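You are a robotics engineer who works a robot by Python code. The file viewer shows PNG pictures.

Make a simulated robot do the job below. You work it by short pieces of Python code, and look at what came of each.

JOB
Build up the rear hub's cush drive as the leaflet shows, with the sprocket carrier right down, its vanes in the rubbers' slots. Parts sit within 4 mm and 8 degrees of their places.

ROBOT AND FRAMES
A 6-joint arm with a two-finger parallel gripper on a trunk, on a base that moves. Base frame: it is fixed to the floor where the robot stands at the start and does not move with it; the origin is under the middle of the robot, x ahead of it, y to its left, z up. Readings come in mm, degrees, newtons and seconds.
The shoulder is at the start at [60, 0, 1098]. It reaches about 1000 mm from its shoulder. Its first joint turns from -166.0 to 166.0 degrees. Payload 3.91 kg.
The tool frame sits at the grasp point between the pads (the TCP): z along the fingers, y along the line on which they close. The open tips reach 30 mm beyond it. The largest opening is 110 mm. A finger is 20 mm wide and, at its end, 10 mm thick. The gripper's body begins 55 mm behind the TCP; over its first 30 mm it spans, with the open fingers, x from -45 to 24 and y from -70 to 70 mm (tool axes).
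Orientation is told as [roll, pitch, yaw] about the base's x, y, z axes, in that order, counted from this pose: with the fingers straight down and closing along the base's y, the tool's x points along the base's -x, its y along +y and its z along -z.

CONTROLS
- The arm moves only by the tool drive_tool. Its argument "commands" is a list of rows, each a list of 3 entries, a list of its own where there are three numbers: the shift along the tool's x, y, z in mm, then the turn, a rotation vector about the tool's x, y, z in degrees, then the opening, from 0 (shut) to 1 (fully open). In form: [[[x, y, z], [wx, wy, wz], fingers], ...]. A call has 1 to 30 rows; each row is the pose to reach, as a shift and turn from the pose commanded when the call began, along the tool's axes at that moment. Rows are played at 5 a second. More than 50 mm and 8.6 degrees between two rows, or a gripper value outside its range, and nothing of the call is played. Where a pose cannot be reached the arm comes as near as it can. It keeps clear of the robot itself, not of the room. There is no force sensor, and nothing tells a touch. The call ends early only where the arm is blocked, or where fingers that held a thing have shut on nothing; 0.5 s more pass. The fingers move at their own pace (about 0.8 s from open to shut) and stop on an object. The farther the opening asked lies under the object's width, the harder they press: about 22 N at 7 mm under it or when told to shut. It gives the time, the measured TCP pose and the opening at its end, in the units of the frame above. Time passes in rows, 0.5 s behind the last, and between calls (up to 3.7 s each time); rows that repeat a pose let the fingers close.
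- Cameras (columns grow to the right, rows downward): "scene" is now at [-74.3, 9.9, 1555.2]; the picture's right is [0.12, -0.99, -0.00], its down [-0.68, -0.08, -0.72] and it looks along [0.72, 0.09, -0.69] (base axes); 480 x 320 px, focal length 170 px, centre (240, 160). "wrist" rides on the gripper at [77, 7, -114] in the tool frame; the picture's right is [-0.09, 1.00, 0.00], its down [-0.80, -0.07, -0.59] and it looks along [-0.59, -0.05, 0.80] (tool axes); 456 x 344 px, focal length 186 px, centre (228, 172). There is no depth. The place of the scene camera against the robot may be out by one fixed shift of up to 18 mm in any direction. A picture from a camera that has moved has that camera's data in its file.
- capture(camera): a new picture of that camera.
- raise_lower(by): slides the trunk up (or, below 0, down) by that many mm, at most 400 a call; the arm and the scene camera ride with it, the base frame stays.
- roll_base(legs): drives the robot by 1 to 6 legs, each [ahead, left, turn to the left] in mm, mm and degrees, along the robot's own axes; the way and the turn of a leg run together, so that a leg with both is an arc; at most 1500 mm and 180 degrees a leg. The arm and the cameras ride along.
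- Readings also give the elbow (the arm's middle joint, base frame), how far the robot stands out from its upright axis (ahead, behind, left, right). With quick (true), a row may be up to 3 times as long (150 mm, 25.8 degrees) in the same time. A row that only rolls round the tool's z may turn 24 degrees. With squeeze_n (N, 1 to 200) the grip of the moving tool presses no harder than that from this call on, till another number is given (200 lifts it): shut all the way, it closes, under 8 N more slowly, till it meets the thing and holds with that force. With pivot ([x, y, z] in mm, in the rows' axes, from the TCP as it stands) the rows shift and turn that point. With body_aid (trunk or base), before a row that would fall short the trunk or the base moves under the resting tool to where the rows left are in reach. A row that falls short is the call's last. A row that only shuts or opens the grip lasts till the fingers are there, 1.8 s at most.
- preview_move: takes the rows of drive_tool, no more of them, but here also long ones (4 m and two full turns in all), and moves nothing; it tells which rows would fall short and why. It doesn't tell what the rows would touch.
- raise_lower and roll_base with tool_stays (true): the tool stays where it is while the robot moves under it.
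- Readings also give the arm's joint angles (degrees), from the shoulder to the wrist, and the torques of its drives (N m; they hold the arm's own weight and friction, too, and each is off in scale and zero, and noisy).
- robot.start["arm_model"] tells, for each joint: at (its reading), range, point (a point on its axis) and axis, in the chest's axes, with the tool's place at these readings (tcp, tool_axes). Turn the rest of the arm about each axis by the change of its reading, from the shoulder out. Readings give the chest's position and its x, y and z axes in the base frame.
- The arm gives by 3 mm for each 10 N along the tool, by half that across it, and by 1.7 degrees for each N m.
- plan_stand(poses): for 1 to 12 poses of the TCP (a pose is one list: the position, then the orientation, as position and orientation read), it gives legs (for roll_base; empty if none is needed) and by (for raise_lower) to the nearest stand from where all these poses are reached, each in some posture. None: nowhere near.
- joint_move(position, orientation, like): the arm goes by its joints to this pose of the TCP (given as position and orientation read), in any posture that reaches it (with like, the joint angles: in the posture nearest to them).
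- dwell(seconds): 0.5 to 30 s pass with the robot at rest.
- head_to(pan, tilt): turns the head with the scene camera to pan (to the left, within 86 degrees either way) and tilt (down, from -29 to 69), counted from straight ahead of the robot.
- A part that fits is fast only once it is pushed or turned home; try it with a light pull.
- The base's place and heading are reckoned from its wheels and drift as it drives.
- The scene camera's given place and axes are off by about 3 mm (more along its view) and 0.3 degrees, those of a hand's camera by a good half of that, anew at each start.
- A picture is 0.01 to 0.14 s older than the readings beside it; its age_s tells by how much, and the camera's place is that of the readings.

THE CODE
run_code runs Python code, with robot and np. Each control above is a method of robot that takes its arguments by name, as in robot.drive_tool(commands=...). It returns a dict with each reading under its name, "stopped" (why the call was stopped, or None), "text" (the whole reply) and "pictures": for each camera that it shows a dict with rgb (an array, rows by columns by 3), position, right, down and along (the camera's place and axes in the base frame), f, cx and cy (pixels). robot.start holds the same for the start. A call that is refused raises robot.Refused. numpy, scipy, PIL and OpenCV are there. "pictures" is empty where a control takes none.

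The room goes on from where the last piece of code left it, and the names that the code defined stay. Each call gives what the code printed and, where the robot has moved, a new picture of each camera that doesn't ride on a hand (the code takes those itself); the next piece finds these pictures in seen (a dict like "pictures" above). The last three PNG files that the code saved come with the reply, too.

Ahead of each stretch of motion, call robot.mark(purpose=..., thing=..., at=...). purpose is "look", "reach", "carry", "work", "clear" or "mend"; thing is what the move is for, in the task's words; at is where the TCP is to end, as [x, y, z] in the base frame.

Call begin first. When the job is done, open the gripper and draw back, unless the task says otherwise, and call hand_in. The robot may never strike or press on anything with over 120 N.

Request:
begin()

```text
The code runs in /workdir/runs/start0.
t: 0.0
position: [393.6, -303.9, 1172.4]
orientation: [0.0, 0.0, 0.0]
width: 109.8
joint angles: [33.9, 21.2, 0.0, 84.0, 0.0, 74.8, -33.9]
joint torques: [0.04, -9.25, -0.58, -6.95, -1.12, -0.2, -0.19]
elbow: [152.2, -59.9, 1519.5]
trunk travel left (down, up): [-513.0, 27.0]
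robot x, y, heading: [1.7, -1.7, -0.3]
stands out: [480.0, 280.0, 280.0, 372.0]
chest position: [1.2, -0.0, 1100.9]
chest axes: [[1.0, 0.0, -0.0005], [0.0, 1.0, 0.0008], [0.0005, -0.0008, 1.0]]
head pan, tilt: [6.7, 43.5]
at 0 s; pictures: scene
```

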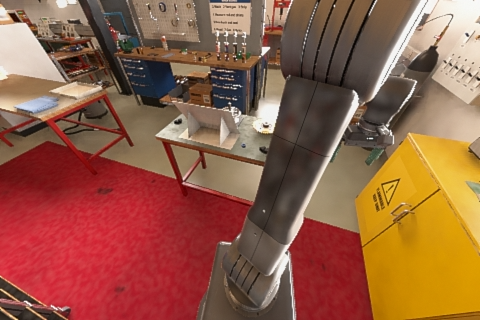

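```python
from PIL import Image
import json
s=robot.start
for k,v in s.items():
    if k!='pictures': print(k, v)
for k,v in s['pictures'].items():
    print(k,{a:b for a,b in v.items() if a!='rgb'})
def save(p,name,sc=3,crop=None):
    im=Image.fromarray(p['rgb'] if isinstance(p,dict) else p)
    if crop: im=im.crop(crop)
    im=im.resize((int(im.width*sc),int(im.height*sc)),Image.LANCZOS); im.save(name)
r=robot.capture(camera='scene'); print(r['text'])
save(r['pictures']['scene'],'s0.png',3)
save(r['pictures']['scene'],'s0c.png',7,(140,70,320,200))
w=robot.capture(camera='wrist'); save(w['pictures']['wrist'],'w0.png',2.5)
print({a:b for a,b in w['pictures']['wrist'].items() if a!='rgb'})
```

```text
stopped None
text t: 0.0
position: [393.6, -303.9, 1172.4]
orientation: [0.0, 0.0, 0.0]
width: 109.8
joint angles: [33.9, 21.2, 0.0, 84.0, 0.0, 74.8, -33.9]
joint torques: [0.04, -9.25, -0.58, -6.95, -1.12, -0.2, -0.19]
elbow: [152.2, -59.9, 1519.5]
trunk travel left (down, up): [-513.0, 27.0]
robot x, y, heading: [1.7, -1.7, -0.3]
stands out: [480.0, 280.0, 280.0, 372.0]
chest position: [1.2, -0.0, 1100.9]
chest axes: [[1.0, 0.0, -0.0005], [0.0, 1.0, 0.0008], [0.0005, -0.0008, 1.0]]
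head pan, tilt: [6.7, 43.5]
t 0.0
position [393.6, -303.9, 1172.4]
orientation [0.0, 0.0, 0.0]
width 109.8
joint angles [33.9, 21.2, 0.0, 84.0, 0.0, 74.8, -33.9]
joint torques [0.04, -9.25, -0.58, -6.95, -1.12, -0.2, -0.19]
elbow [152.2, -59.9, 1519.5]
trunk travel left (down, up) [-513.0, 27.0]
robot x, y, heading [1.7, -1.7, -0.3]
stands out [480.0, 280.0, 280.0, 372.0]
chest position [1.2, -0.0, 1100.9]
chest axes [[1.0, 0.0, -0.0005], [0.0, 1.0, 0.0008], [0.0005, -0.0008, 1.0]]
head pan, tilt [6.7, 43.5]
arm_model {'at': [33.9, 21.2, 0.0, 83.98, 0.0, 74.83, -33.9], 'range': [[-164.0, 164.0], [-84.0, 118.0], [0.0, 0.0], [2.0, 152.0], [-164.0, 164.0], [-115.0, 115.0], [-172.0, 172.0]], 'point': [[59.5, 0.7, -183.8], [59.4, 0.9, -3.8], [98.1, -25.0, 116.5], [149.5, -59.5, 415.2], [231.0, -114.3, 336.9], [390.8, -300.1, 273.1], [390.8, -300.2, 203.1]], 'axis': [[0.0005, -0.0008, -1.0], [0.5578, 0.83, -0.0004], [0.0, 0.0, 0.0], [0.5578, 0.83, -0.0004], [0.8012, -0.5385, -0.2609], [0.5578, 0.83, -0.0004], [0.0005, -0.0008, -1.0]], 'slides': [False, False, False, False, False, False, False], 'tcp': [390.9, -300.3, 68.1], 'tool_axes': [[-1.0, 0.0, -0.0005], [0.0, 1.0, -0.0008], [0.0005, -0.0008, -1.0]]}
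scene {'position': array([ -74.3,    9.9, 1555.2]), 'right': array([ 1.164e-01, -9.932e-01, -9.000e-04]), 'down': array([-0.6842, -0.0796, -0.7249]), 'along': array([ 0.7199,  0.085 , -0.6888]), 'f': 170.3, 'cx': 240.0, 'cy': 160.0, 'age_s': 0.124}
wrist {'position': array([ 315.5, -294.8, 1286.9]), 'right': array([0.0866, 0.9962, 0.0019]), 'down': array([ 0.8003, -0.0708,  0.5953]), 'along': array([ 0.5933, -0.05  , -0.8035]), 'f': 186.2, 'cx': 228.0, 'cy': 172.0, 'age_s': 0.114}
taken
{'position': array([ 315.5, -294.8, 1286.9]), 'right': array([0.0866, 0.9962, 0.0019]), 'down': array([ 0.8003, -0.0708,  0.5953]), 'along': array([ 0.5933, -0.05  , -0.8035]), 'f': 186.2, 'cx': 228.0, 'cy': 172.0, 'age_s': 0.114}
at 0 s; pictures: s0.png, s0c.png, w0.png
```

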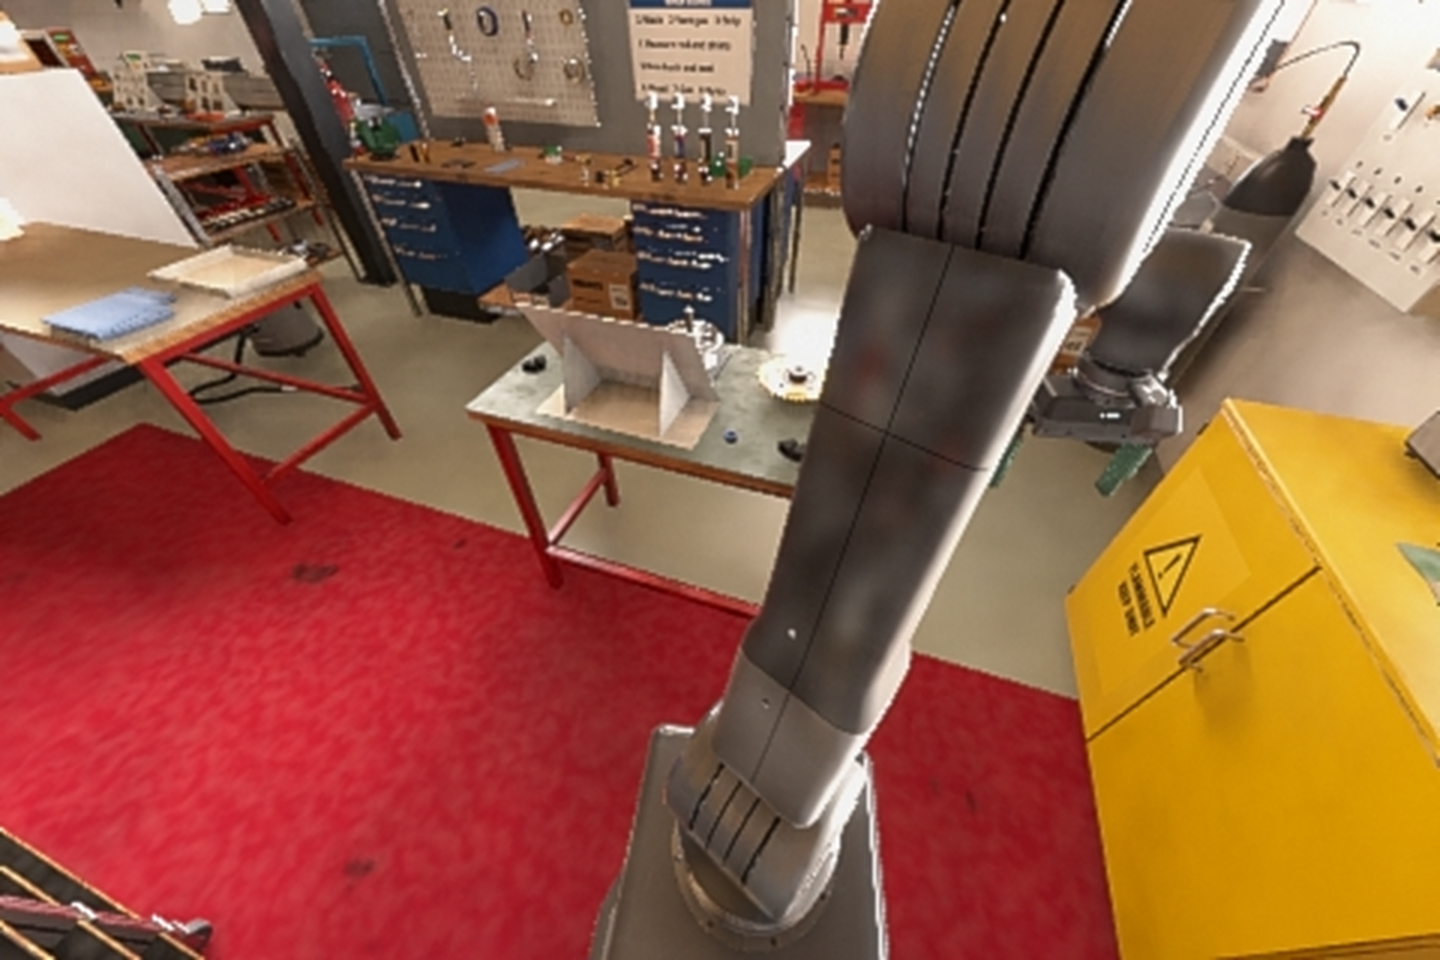

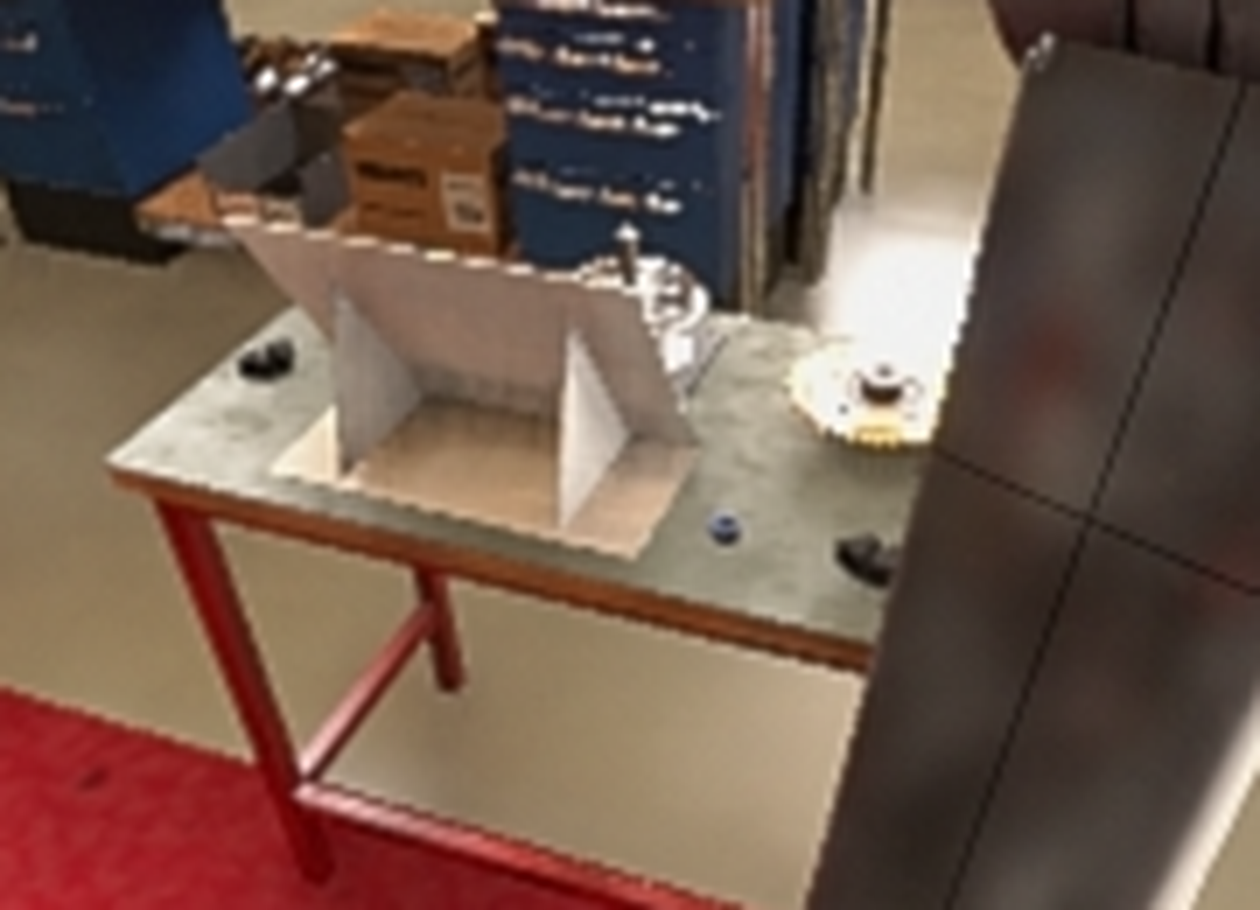

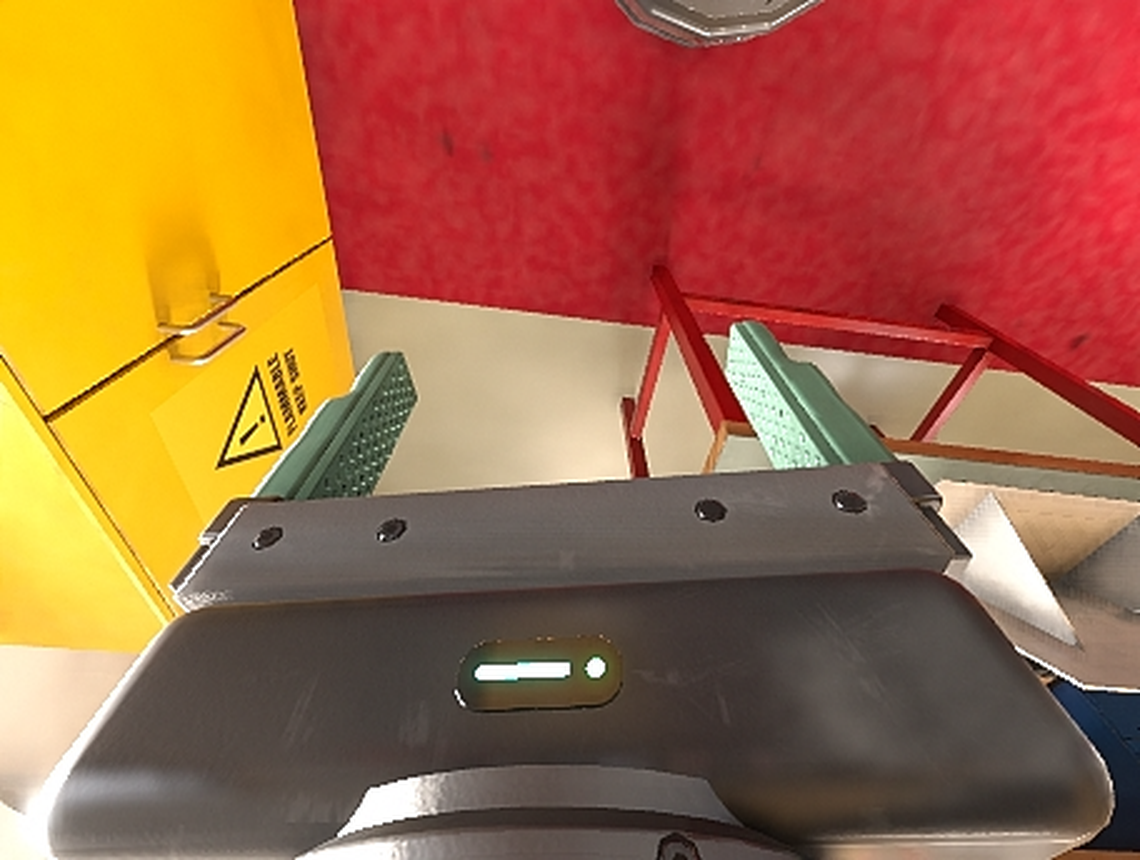

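```python
def ray(p,u,v):
    d=np.array(p['along'])+np.array(p['right'])*(u-p['cx'])/p['f']+np.array(p['down'])*(v-p['cy'])/p['f']
    return np.array(p['position'],float),d/np.linalg.norm(d)
def bp(p,u,v,z):
    o,d=ray(p,u,v); return o+d*(z-o[2])/d[2]
def proj(p,X):
    X=np.asarray(X,float)-p['position']
    z=X@np.array(p['along'])
    return np.stack([p['cx']+p['f']*(X@np.array(p['right']))/z,p['cy']+p['f']*(X@np.array(p['down']))/z],-1)
def tri(obs):
    A=np.zeros((3,3));b=np.zeros(3)
    for p,u,v in obs:
        o,d=ray(p,u,v);M=np.eye(3)-np.outer(d,d);A+=M;b+=M@o
    X=np.linalg.solve(A,b)
    return X,[np.round(proj(p,X)-[u,v],1) for p,u,v in obs]
np.set_printoptions(precision=1,suppress=True)
S0=r['pictures']['scene'];W0=w['pictures']['wrist']
for n,(u,v) in dict(legNL=(555,586),legFL=(612,505),ltab1=(287,522),ltab2=(397,437),ltab3=(35,438),cab1=(1080,700),carpetc=(143,425),benchL=(420,315),benchL2=(490,322),benchR=(745,345),benchR2=(778,322),post=(380,287),cart=(208,935)).items():
    print(n,bp(S0,u/3,v/3,0))
for n,(u,v) in dict(legNR=(660,268),legNL=(943,310),legFR=(627,400),cab=(342,290),cab2=(355,380)).items():
    print('w',n,bp(W0,u/2.5,v/2.5,0))
for z in (700,750,800,850):
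    print(z,[bp(S0,140+u/7,70+v/7,z) for u,v in [(108,462),(292,308),(870,645),(750,315)]], bp(W0,722/2.5,422/2.5,z))
```

```text
legNL [927.4 731.5   0. ]
legFL [1347.2  635.    -0. ]
ltab1 [1101.  1924.1    0. ]
ltab2 [1671.  1794.2    0. ]
ltab3 [1461.3 3534.3    0. ]
cab1 [ 713.4 -998.     0. ]
carpetc [1614.4 3109.5    0. ]
benchL [2913.5 2386.1    0. ]
benchL2 [2870.8 1875.1    0. ]
benchR [2760.3  189.5    0. ]
benchR2 [3087.2   -0.6    0. ]
post [3307.  2922.6    0. ]
cart [ -81.4 1187.2    0. ]
w legNR [737.8 -81.8   0. ]
w legNL [930.2 737.6   0. ]
w legFR [1160.  -177.8    0. ]
w cab [ 721.4 -970.8    0. ]
w cab2 [ 1008.1 -1039.5     0. ]
700 [array([1032.3,  869.8,  700. ]), array([1426.9,  784.8,  700. ]), array([817.5, -60.7, 700. ]), array([1483. ,  120.6,  700. ])] [754.2 -95.2 700. ]
750 [array([967.6, 819.6, 750. ]), array([1339.2,  739.5,  750. ]), array([765.3, -56.6, 750. ]), array([1392. ,  114.1,  750. ])] [ 716.8 -112.2  750. ]
800 [array([902.9, 769.3, 800. ]), array([1251.4,  694.2,  800. ]), array([713.2, -52.5, 800. ]), array([1300.9,  107.7,  800. ])] [ 679.5 -129.2  800. ]
850 [array([838.2, 719. , 850. ]), array([1163.6,  648.9,  850. ]), array([661. , -48.3, 850. ]), array([1209.9,  101.2,  850. ])] [ 642.1 -146.2  850. ]
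at 0 s; pictures: none, as the robot has not moved
```

```python
th=np.radians(-13.2);e1=np.array([np.cos(th),np.sin(th),0]);e2=np.array([-np.sin(th),np.cos(th),0])
def E(X): return np.array([X@e1,X@e2,X[2]])
def onplane(p,u,v,n,d):
    o,dd=ray(p,u,v); return o+dd*(d-o@n)/(dd@n)
for n,(u,v) in dict(top=(1228,400),bot=(1066,598),door=(1088,740),doortop=(1320,568),near=(1122,958),neartop=(1440,790)).items():
    print(n,E(onplane(S0,u/3,v/3,e2,-790)),E(bp(S0,u/3,v/3,0)))
# handle
print(E(tri([(S0,1175/3,640/3),(W0,232/2.5,300/2.5)])[0]),tri([(S0,1175/3,640/3),(W0,232/2.5,300/2.5)])[1])
X,e=tri([(S0,1320/3,568/3),(W0,47/2.5,417/2.5)]);print(E(X),e)
X,e=tri([(S0,1088/3,740/3),(W0,332/2.5,237/2.5)]);print(E(X),e)
X,e=tri([(S0,140+572/7,70+328/7),(W0,1080/2.5,647/2.5)]);print('gusset top',E(X),e)
X,e=tri([(S0,140+562/7,70+527/7),(W0,991/2.5,493/2.5)]);print('gusset bot',E(X),e)
print(E(bp(S0,1070/3,370/3,0)),E(bp(S0,1150/3,465/3,0)))
save(S0,'s0c.png',6,(300,50,480,220))
```

```text
top [1272.7 -790.   862.8] [ 2951.5 -1765.3     0. ]
bot [1269.8 -790.    43.8] [1308.8 -812.7    0. ]
door [ 775.9 -790.    46.8] [ 802.2 -814.3    0. ]
doortop [ 770.7 -790.   844.7] [ 1775.7 -1720.5     0. ]
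near [ 302.6 -790.    50.6] [ 315.3 -816.3    0. ]
neartop [ 417.9 -790.   830.3] [  982.  -1686.4     0. ]
[ 669.  -634.5  681. ] [array([-1.1, -0. ]), array([-1.6,  0. ])]
[ 796.5 -812.3  816.7] [array([-1.3,  0.6]), array([-2.2,  1.2])]
[ 749.7 -754.3   95. ] [array([-1.5, -0.6]), array([-1.8, -0.5])]
gusset top [ 799.2  432.6 1009.7] [array([-0., -0.]), array([-0.1, -0. ])]
gusset bot [744.3 434.1 818.9] [array([0. , 0.2]), array([0.1, 0.4])]
[ 2998.8 -1018.4     0. ] [ 2221.8 -1258.1     0. ]
at 0 s; pictures: s0c.png
```

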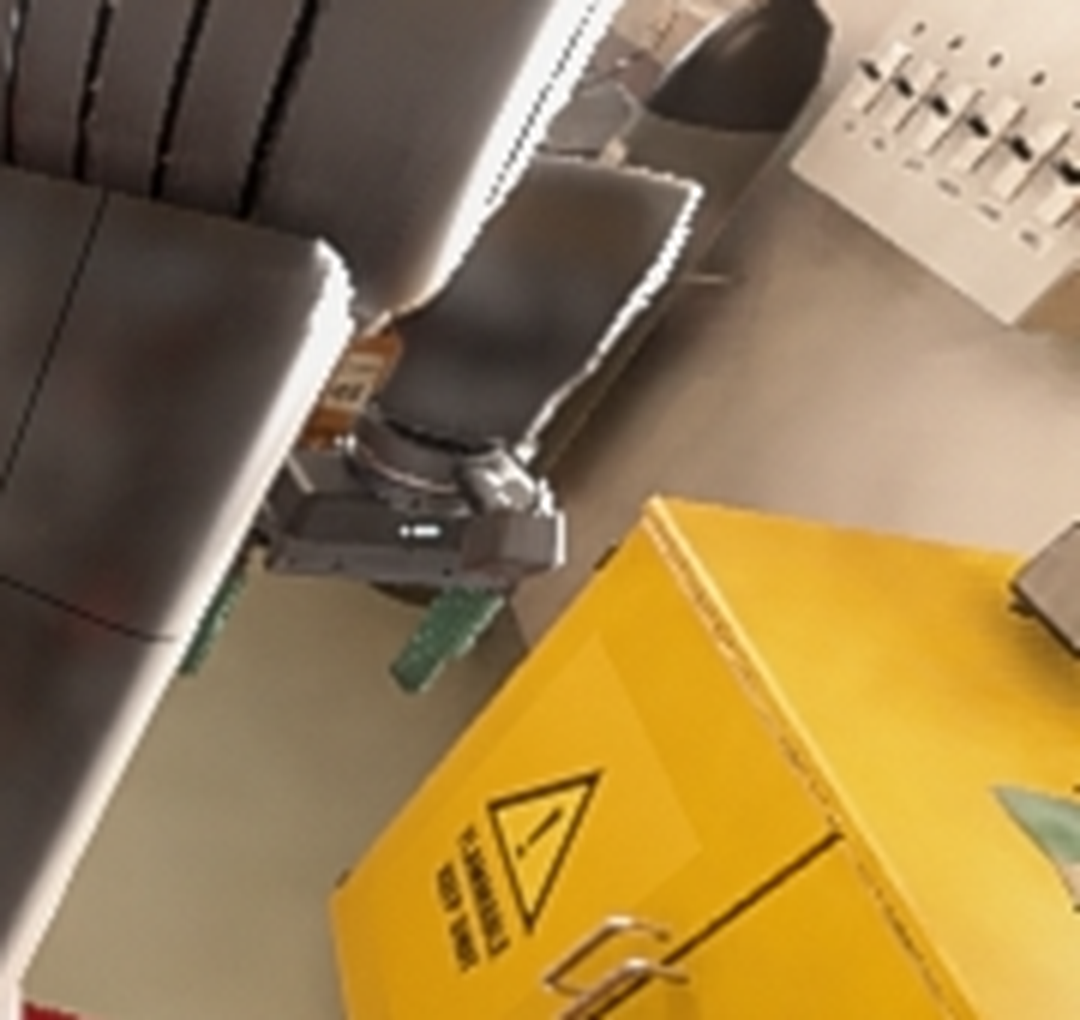

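```python
st=robot.start
def leg_to(cur,tgt):
    x,y,h=cur;X,Y,H=tgt
    dth=np.radians((H-h+180)%360-180);hh=np.radians(h)
    d=np.array([[np.cos(hh),np.sin(hh)],[-np.sin(hh),np.cos(hh)]])@np.array([X-x,Y-y])
    if abs(dth)>1e-4:
        V=np.array([[np.sin(dth),-(1-np.cos(dth))],[1-np.cos(dth),np.sin(dth)]])/dth
        d=np.linalg.solve(V,d)
    return [float(d[0]),float(d[1]),float(np.degrees(dth))]
def EB(a,b,z=0): return a*e1+b*e2+np.array([0,0,z])
def Rz(a):
    a=np.radians(a);return np.array([[np.cos(a),-np.sin(a),0],[np.sin(a),np.cos(a),0],[0,0,1]])
def tcp_after(st,tgt):
    c=st['robot x, y, heading']
    return (Rz(tgt[2]-c[2])@(np.array(st['position'])-[c[0],c[1],0])+[tgt[0],tgt[1],0]).tolist()
t1=[*EB(330,-355)[:2],-13.2]
robot.mark(purpose='reach',thing="the rear hub's work table, its front side",at=tcp_after(st,t1))
st=robot.roll_base(legs=[leg_to(st['robot x, y, heading'],t1)])
print(st['text'])
S1=robot.capture(camera='scene')['pictures']['scene'];W1=robot.capture(camera='wrist')['pictures']['wrist']
save(S1,'s.png',3);save(W1,'w.png',2.5)
```

```text
t: 3.1
position: [541.7, -790.7, 1172.1]
orientation: [0.1, 0.1, -13.8]
width: 109.8
joint angles: [34.0, 21.2, 0.0, 83.9, 0.0, 74.9, -34.0]
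joint torques: [0.14, -9.55, -0.88, -7.3, -1.12, -0.14, -0.16]
elbow: [363.4, -499.4, 1518.4]
trunk travel left (down, up): [-513.0, 27.0]
robot x, y, heading: [230.2, -401.5, -13.8]
stands out: [480.0, 280.0, 280.0, 373.0]
chest position: [232.0, -404.7, 1101.4]
chest axes: [[0.9712, -0.2381, -0.0006], [0.2381, 0.9712, 0.0009], [0.0004, -0.001, 1.0]]
head pan, tilt: [6.7, 43.5]
at 3 s; pictures: scene, s.png, w.png
```

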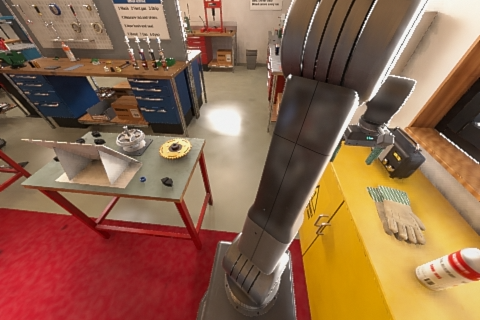

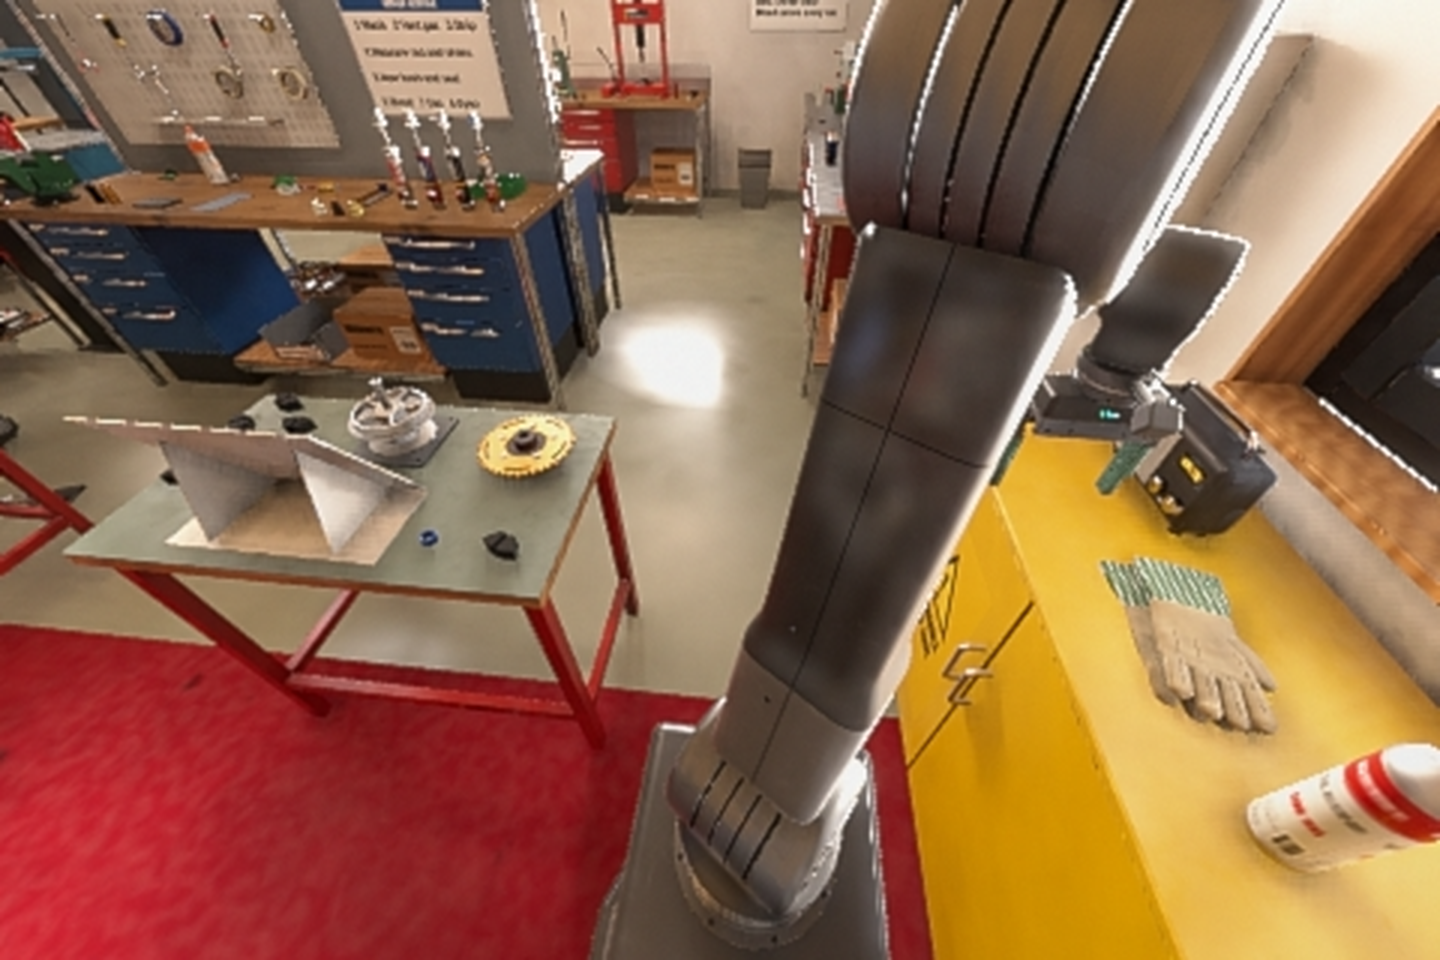

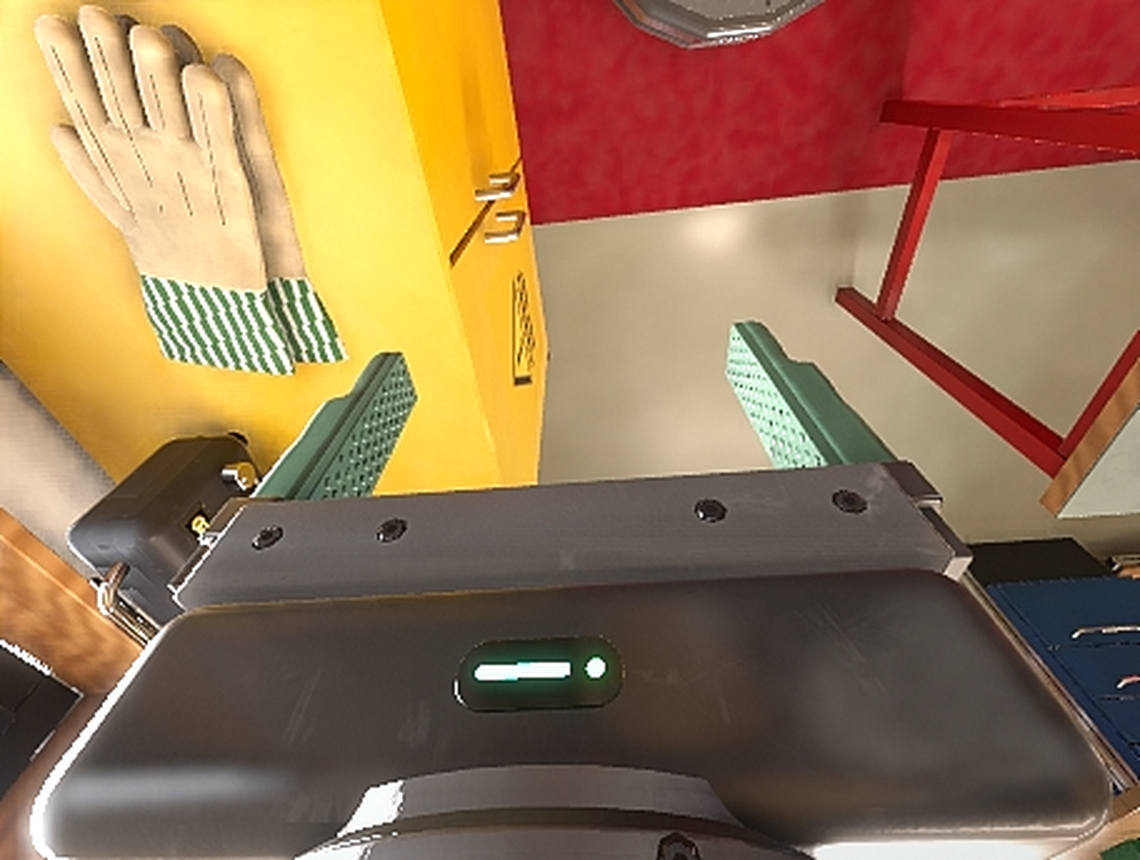

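```python
save(S1,'sc.png',7,(10,110,220,215))
X,e=tri([(S0,140+108/7,70+462/7),(S1,65/3,551/3)]);print('NL',E(X),e)
X,e=tri([(W1,1057/2.5,517/2.5),(S1,615/3,417/3)]);print('FR',E(X),e)
X,e=tri([(S0,140+724/7,70+529/7),(S1,429/3,538/3)]);print('blue',E(X),e)
X,e=tri([(S0,140+222/7,70+218/7),(S1,65/3,418/3)]);print('standtopL',E(X),e)
X,e=tri([(S0,140+628/7,70+232/7),(S1,376/3,381/3)]);print('axle top',E(X),e)
for z in (800,820):
  print([E(bp(S1,u/3,v/3,z)) for u,v in [(65,551),(541,600),(615,417),(270,394)]])
print([E(bp(S1,u/3,v/3,0)) for u,v in [(598,748),(632,613),(322,714),(563,410),(163,385),(805,395),(897,718)]])
print(E(np.array([*st['robot x, y, heading'][:2],0])))
```

```text
NL [719.1 974.4 786.9] [array([-0.1, -0.2]), array([0.2, 0.3])]
FR [1212.4   29.5  811.1] [array([0.3, 0.6]), array([0. , 0.4])]
blue [810.5 287.8 806.9] [array([0. , 0.1]), array([-0.1, -0.1])]
standtopL [ 792.   787.2 1062.3] [array([-0. , -0.1]), array([0.1, 0.1])]
axle top [1102.1  504.9  955. ] [array([0. , 0.1]), array([-0.1, -0.1])]
[array([712.6, 955.3, 800. ]), array([703.6,  29. , 800. ]), array([1231.2,   36.1,  800. ]), array([1234.5,  958. ,  800. ])]
[array([700.2, 921.2, 820. ]), array([691.5,  19.5, 820. ]), array([1205. ,   26.4,  820. ]), array([1208.3,  923.8,  820. ])]
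[array([732.9,  72.5,  -0. ]), array([1172.9,   77.2,    0. ]), array([738.1, 918.1,   0. ]), array([2307.5,  707.3,    0. ]), array([2302.6, 2974.7,    0. ]), array([2576.1, -537.4,    0. ]), array([ 908.2, -785.9,    0. ])]
[ 315.8 -338.3    0. ]
at 3 s; pictures: sc.png
```

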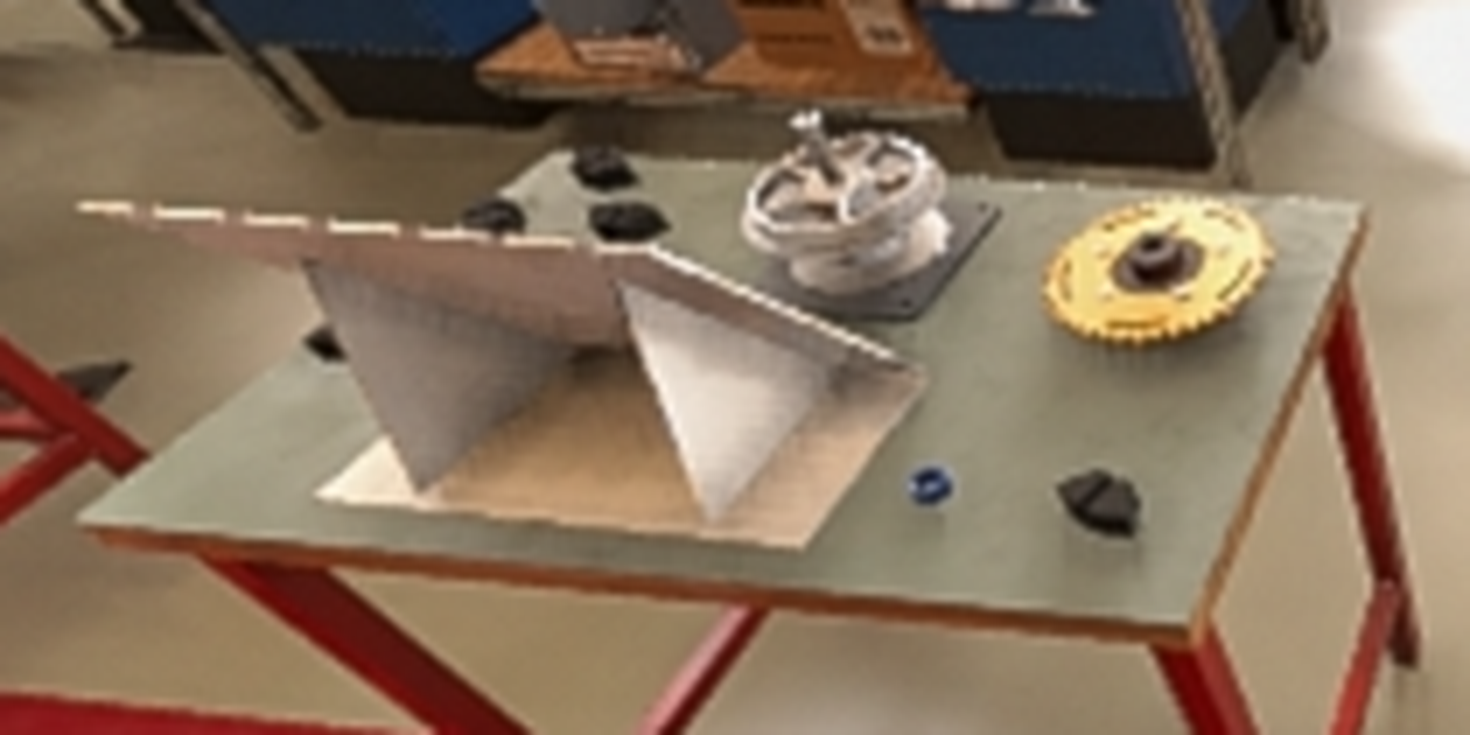

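```python
from scipy.spatial.transform import Rotation as Rot
from scipy.optimize import least_squares
AM=robot.start['arm_model']
def fk(q):
    R=np.eye(3);t=np.zeros(3)
    for i in range(7):
        a=np.array(AM['axis'][i]);
        if np.linalg.norm(a)<.5: continue
        a=a/np.linalg.norm(a);p=np.array(AM['point'][i])
        Ri=Rot.from_rotvec(a*np.radians(q[i]-AM['at'][i])).as_matrix()
        t=R@(p-Ri@p)+t;R=R@Ri
    return R@np.array(AM['tcp'])+t,R@np.array(AM['tool_axes']).T
R0=np.diag([-1.,1,-1])
def Rof(o): return Rot.from_euler('xyz',o,degrees=True).as_matrix()@R0
def oof(R): return Rot.from_matrix(R@R0.T).as_euler('xyz',degrees=True)
def ik(P,R,q0=None):
    q0=np.array(AM['at'] if q0 is None else q0,float);idx=[0,1,3,4,5,6]
    lo=np.array(AM['range'])[idx,0];hi=np.array(AM['range'])[idx,1]
    def f(x):
        q=np.zeros(7);q[idx]=x;p,r_=fk(q)
        return np.r_[p-P,200*Rot.from_matrix(r_@R.T).as_rotvec()]
    s=least_squares(f,np.clip(q0[idx],lo+.1,hi-.1),bounds=(lo,hi));q=np.zeros(7);q[idx]=s.x
    return q,np.linalg.norm(s.fun)
for z in (830,950,1050):
    for x in (300,350,400,450,700,750,800,830,860):
        print(z,x,*ik(np.array([x,0,z-1101.]),R0))
for n,(u,v) in dict(r1=(1100,500),r2=(325,345),r3=(495,220),r4=(628,222),r5=(603,170),car=(1157,262)).items():
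    print(n,E(bp(S1,10+u/7,110+v/7,820 if n!='car' else 850)))
```

```text
830 300 [-13.6  53.2   0.  126.8  28.4   0.1 -14.8] 1.4541302105611597e-13
830 350 [-12.8  52.7   0.  123.7   0.8   3.5  12. ] 3.1201265642616127e-13
830 400 [-10.9  52.7   0.  115.8   0.3  11.5  10.6] 2.6431464193010843e-12
830 450 [ -9.5  53.7   0.  107.6   0.2  18.7   9.3] 2.058181256631612e-13
830 700 [-5.8 69.3  0.  58.7  0.1 52.   5.7] 5.5384758629406615e-14
830 750 [-5.3 74.7  0.  45.5  0.1 59.8  5.3] 1.9982655854901555e-12
830 800 [-5.  81.8  0.  28.8  0.1 69.4  5. ] 5.567948766329338e-13
830 830 [-4.8 87.9  0.  14.9  0.  77.3  4.8] 3.26510846566166e-13
830 860 [-4.7 93.6  0.   2.  -0.1 82.6  4.7] 8.60612393304842
950 300 [-15.5  25.5   0.  132.    0.1  22.5  15.4] 2.2175678699628136e-13
950 350 [-12.8  28.8   0.  124.    0.1  27.2  12.7] 2.353341497841616e-13
950 400 [-10.9  32.3   0.  116.    0.1  31.8  10.8] 7.305926446770501e-13
950 450 [ -9.5  36.    0.  107.7   0.1  36.4   9.4] 2.5129731545779447e-13
950 700 [-5.8 58.5  0.  58.8  0.1 62.7  5.7] 2.2433604781065035e-13
950 750 [-5.3 64.7  0.  45.6  0.1 69.8  5.3] 3.65873631897237e-13
950 800 [-5.  72.4  0.  29.   0.  78.6  5. ] 1.3657492018653259e-12
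950 830 [-4.8 78.9  0.  15.1  0.  86.1  4.8] 4.189896440113396e-13
950 860 [-4.7 85.   0.   2.  -0.1 91.4  4.7] 8.364374144868961
1050 300 [-15.5   5.9   0.  125.4   0.1  48.7  15.4] 2.3105933890004857e-13
1050 350 [-12.8  12.4   0.  118.4   0.1  49.2  12.7] 8.151527590068027e-14
1050 400 [-10.9  18.2   0.  111.    0.1  50.8  10.8] 2.466878379959933e-11
1050 450 [ -9.5  23.7   0.  103.1   0.1  53.1   9.4] 1.7427330466112114e-13
1050 700 [-5.7 51.6  0.  54.7  0.1 73.8  5.7] 5.388068777125415e-12
1050 750 [-5.3 58.6  0.  41.   0.  80.5  5.3] 3.303680065031479e-13
1050 800 [-5.  67.6  0.  22.9  0.  89.6  5. ] 1.9071494857404362e-13
1050 830 [-4.8 75.8  0.   5.8  0.  98.5  4.8] 1.5402557326087105e-12
1050 860 [-4.8 77.8  0.   2.  -0.3 96.6  4.7] 17.779421602818605
r1 [799.5 135.1 820. ]
r2 [897.8 903.9 820. ]
r3 [1084.3  895.7  820. ]
r4 [1095.4  759.2  820. ]
r5 [1177.   849.3  820. ]
car [1055.7  181.2  850. ]
at 3 s; pictures: none, as the robot has not moved
```

```python
cur=st['robot x, y, heading']
t2=[*EB(1270,-355)[:2],-13.2];t3=[*EB(1650,80)[:2],-13.2+120]
robot.mark(purpose='reach',thing="the rear hub's work table, its front side",at=tcp_after(st,t3))
st=robot.roll_base(legs=[leg_to(cur,t2),leg_to(t2,t3)])
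print(st['text'])
S2=robot.capture(camera='scene')['pictures']['scene'];W2=robot.capture(camera='wrist')['pictures']['wrist']
save(S2,'s.png',3);save(W2,'w.png',2.5)
```

```text
t: 13.0
position: [1793.6, 168.9, 1171.6]
orientation: [0.1, 0.1, 107.1]
width: 109.8
joint angles: [33.9, 21.1, 0.0, 83.7, 0.0, 75.3, -33.9]
joint torques: [0.52, -9.96, -0.52, -6.53, -1.02, -0.23, -0.2]
elbow: [1634.3, -135.4, 1518.4]
trunk travel left (down, up): [-513.0, 27.0]
robot x, y, heading: [1620.6, -292.8, 107.1]
stands out: [480.0, 280.0, 280.0, 372.0]
chest position: [1621.2, -293.8, 1097.6]
chest axes: [[-0.2941, 0.9558, -0.0003], [-0.9558, -0.2941, 0.0009], [0.0007, 0.0006, 1.0]]
head pan, tilt: [6.7, 43.5]
cut short: leg 2
at 13 s; pictures: scene, s.png, w.png
```

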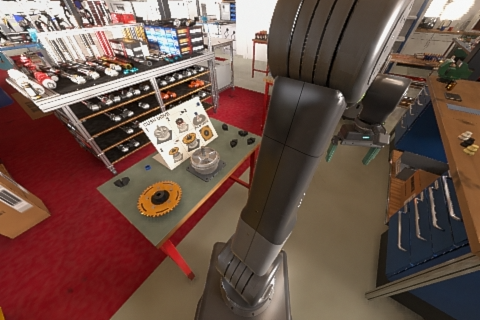

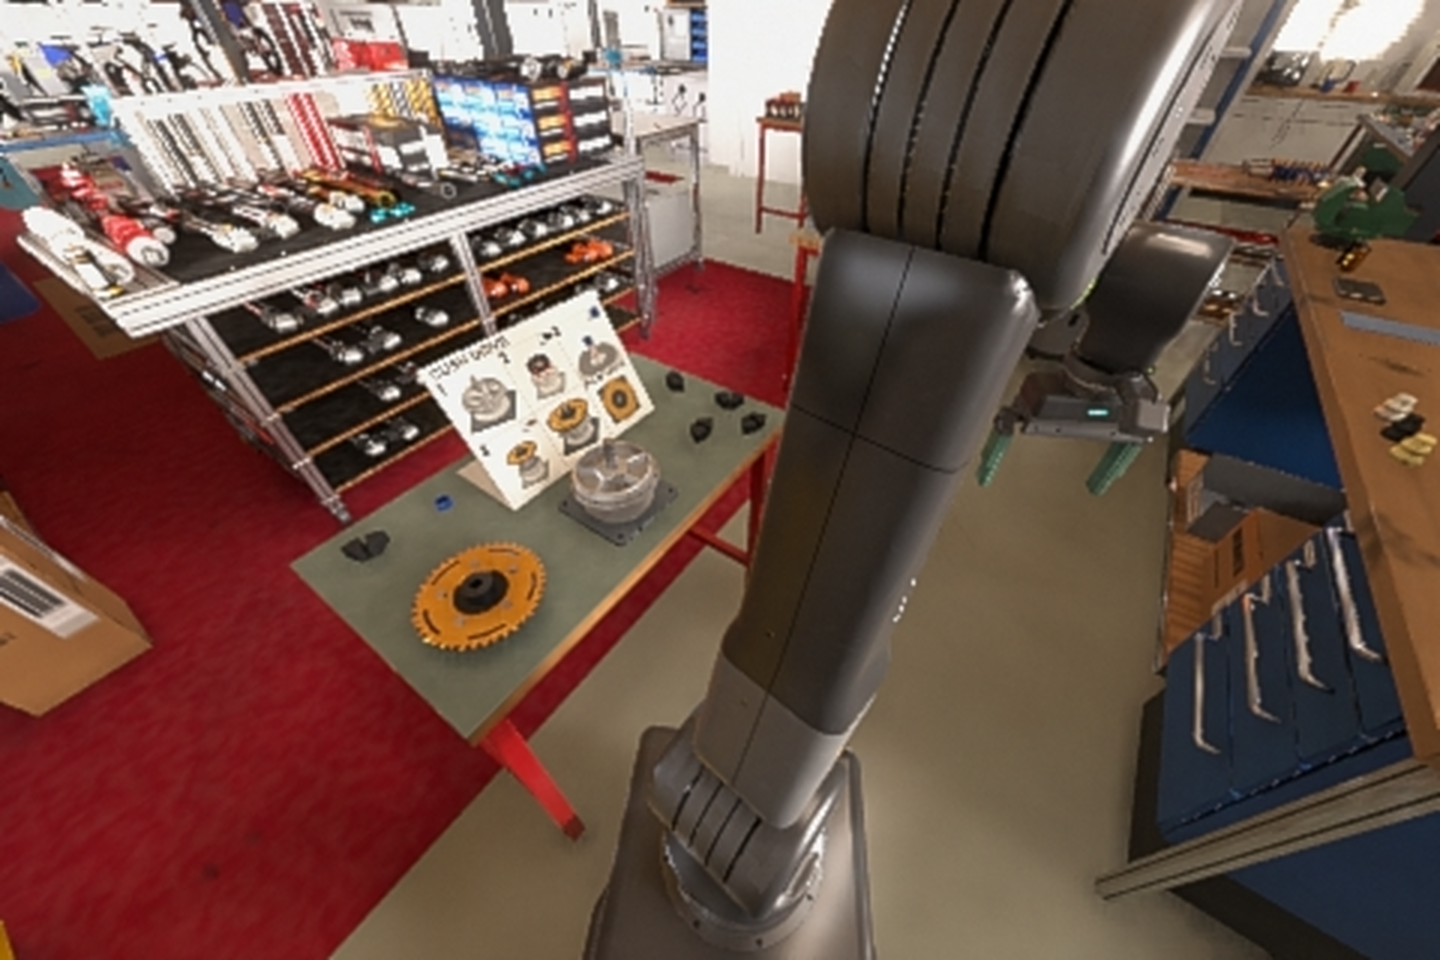

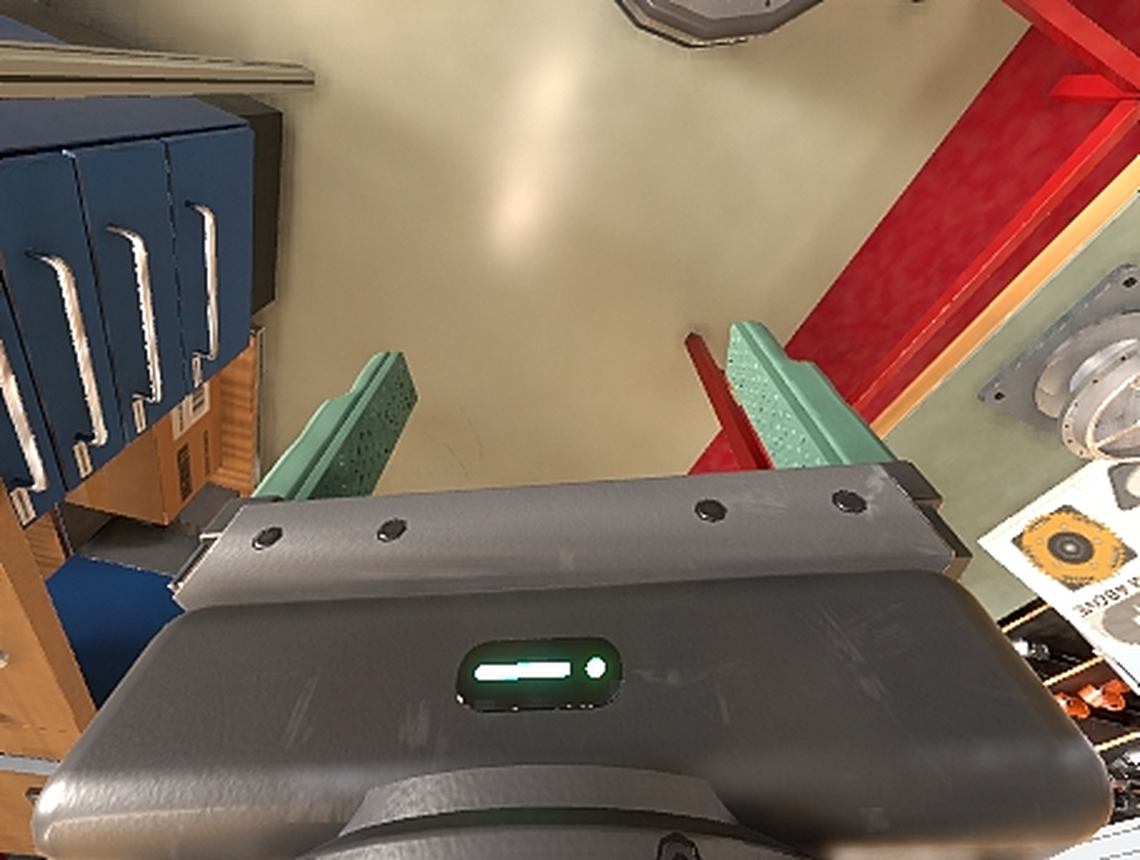

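```python
print(st['stopped'],{k:v for k,v in S2.items() if k!='rgb'})
def avg(cam,n=6):
    ps=[robot.capture(camera=cam)['pictures'][cam] for i in range(n)]
    p=dict(ps[-1]);p['rgb']=np.mean([q['rgb'].astype(float) for q in ps],0).round().astype(np.uint8)
    print('noise',np.std(ps[0]['rgb'].astype(float)-ps[-1]['rgb']))
    return p
S2=avg('scene',2)
save(S2,'sc.png',10,(130,90,270,190))
save(S2,'sd.png',10,(90,155,200,250))
for z in (800,810):
  print([E(bp(S2,u/3,v/3,z)) for u,v in [(291,566),(470,738),(783,410)]])
print([E(bp(S2,u/3,v/3,0)) for u,v in [(575,838),(1098,885)]])
```

```text
None {'position': array([1632.1, -369. , 1551.2]), 'right': array([ 0.9,  0.4, -0. ]), 'down': array([ 0.3, -0.6, -0.7]), 'along': array([-0.3,  0.7, -0.7]), 'f': 170.3, 'cx': 240.0, 'cy': 160.0, 'age_s': 0.127}
noise 1.0840331325557595
[array([710.9,  -4.3, 800. ]), array([1232.6,   18. ,  800. ]), array([1170. ,  941.7,  800. ])]
[array([723.7,  -4.1, 810. ]), array([1238.4,   17.9,  810. ]), array([1176.7,  929.3,  810. ])]
[array([1189.2,   42.3,    0. ]), array([2265. ,  734.4,    0. ])]
at 13 s; pictures: sc.png, sd.png
```

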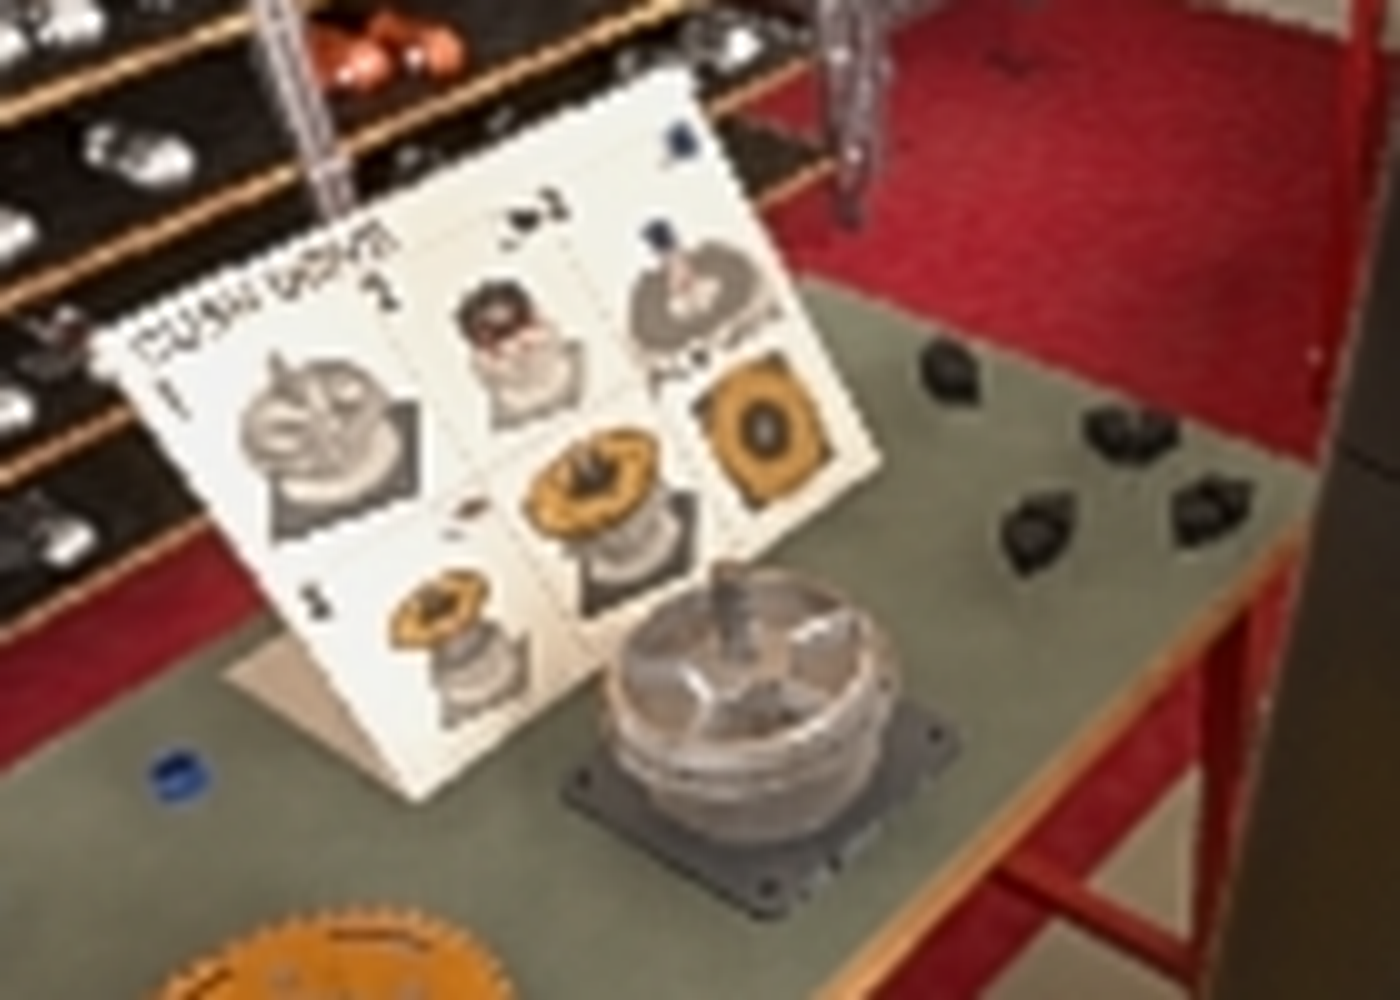

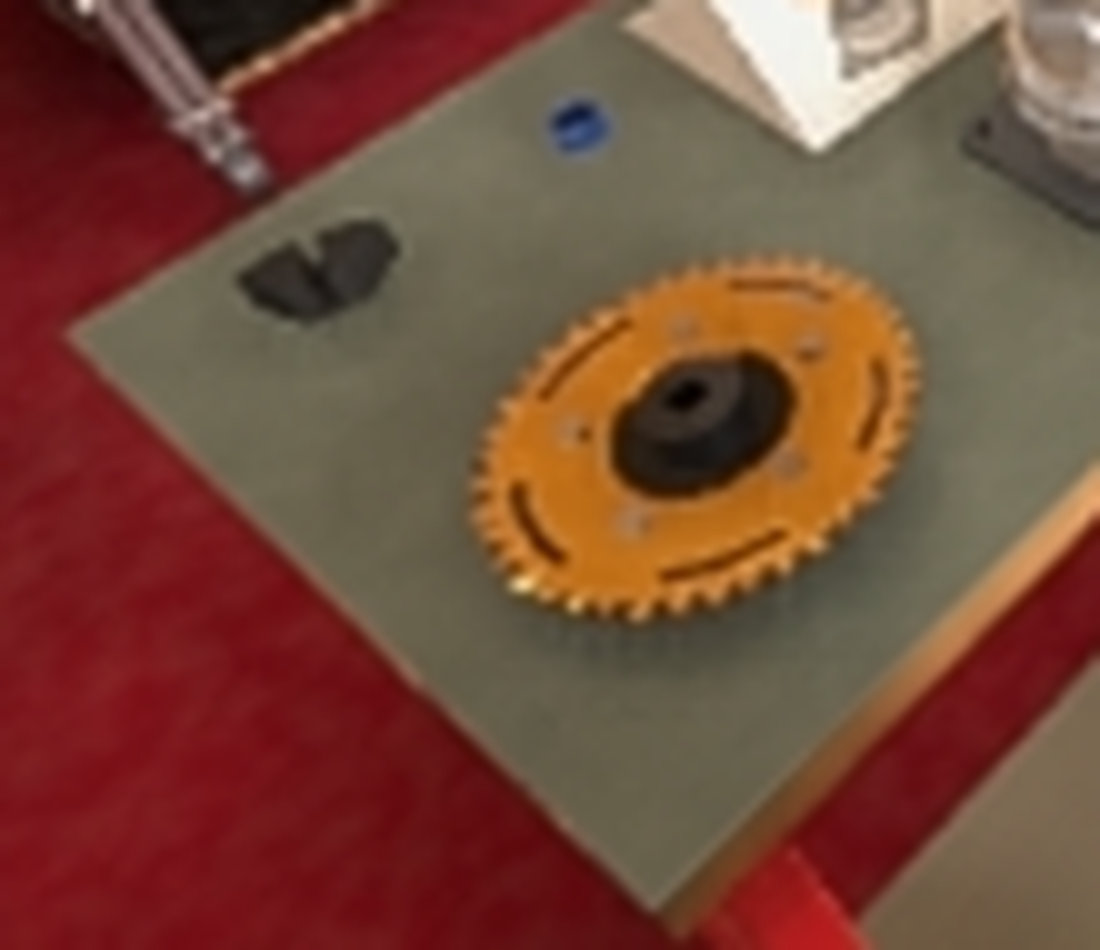

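```python
P2={}
for n,(u,v,z) in dict(r2=(950,372,820),r3=(1130,435,820),r4=(1037,533,820),r5=(1210,512,820),axle=(722,570,955),hubc=(752,660,905),lfBL=(415,800,808),lfBR=(882,458,808),lfTL=(90,335,1060),lfTR=(682,62,1060),edge=(1295,520,805)).items():
    P2[n]=bp(S2,130+u/10,90+v/10,z)
for n,(u,v,z) in dict(r1=(320,268,820),blue=(578,127,815),car=(697,435,845)).items():
    P2[n]=bp(S2,90+u/10,155+v/10,z)
for n in P2: print(n,E(P2[n]),P2[n], np.linalg.norm(E(P2[n])[:2]-[1465,425]).round())
```

```text
r2 [891.7 855.  820. ] [1063.4  628.8  820. ] 717.0
r3 [1054.9  870.5  820. ] [1225.8  606.6  820. ] 606.0
r4 [1073.1  736.3  820. ] [1212.9  471.8  820. ] 500.0
r5 [1155.8  828.4  820. ] [1314.4  542.5  820. ] 508.0
axle [1065.3  472.2  955. ] [1145.   216.5  955. ] 402.0
hubc [1086.6  464.5  905. ] [1163.9  204.1  905. ] 380.0
lfBL [927.2 323.  808. ] [976.5 102.7 808. ] 547.0
lfBR [914.6 749.6 808. ] [1061.6  520.9  808. ] 639.0
lfTL [ 752.1  326.8 1060. ] [ 806.8  146.5 1060. ] 720.0
lfTR [ 744.9  764.4 1060. ] [ 899.8  574.1 1060. ] 796.0
edge [1199.1  873.8  805. ] [1366.9  576.9  805. ] 522.0
r1 [795.7  99.  820. ] [797.3 -85.3 820. ] 744.0
blue [804.9 246.4 815. ] [839.9  56.1 815. ] 684.0
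car [1076.8  154.8  845. ] [1083.7  -95.1  845. ] 473.0
at 13 s; pictures: none, as the robot has not moved
```

```python
cur=st['robot x, y, heading']
t4=[*EB(1511,444)[:2],-13.2+220]
robot.mark(purpose='reach',thing="the rear hub's work table, its front side",at=tcp_after(st,t4))
st=robot.roll_base(legs=[leg_to(cur,t4)])
print(st['text'])
S3=avg('scene',2);W3=avg('wrist',2)
save(S3,'s.png',3);save(W3,'w.png',3)
```

```text
t: 17.3
position: [1109.0, 214.4, 1171.3]
orientation: [0.2, 0.1, -156.6]
width: 109.8
joint angles: [33.9, 21.0, 0.0, 83.7, 0.0, 75.3, -33.9]
joint torques: [0.51, -8.68, -0.55, -7.3, -1.06, -0.13, -0.24]
elbow: [1427.2, 88.8, 1515.0]
trunk travel left (down, up): [-513.0, 27.0]
robot x, y, heading: [1589.5, 91.6, -156.4]
stands out: [480.0, 280.0, 280.0, 372.0]
chest position: [1587.1, 93.1, 1098.3]
chest axes: [[-0.9183, -0.3959, -0.0007], [0.3959, -0.9183, 0.0007], [-0.0009, 0.0004, 1.0]]
head pan, tilt: [6.7, 43.5]
cut short: leg 1
noise 1.0796909678002165
noise 1.7877976726677114
at 17 s; pictures: scene, s.png, w.png
```

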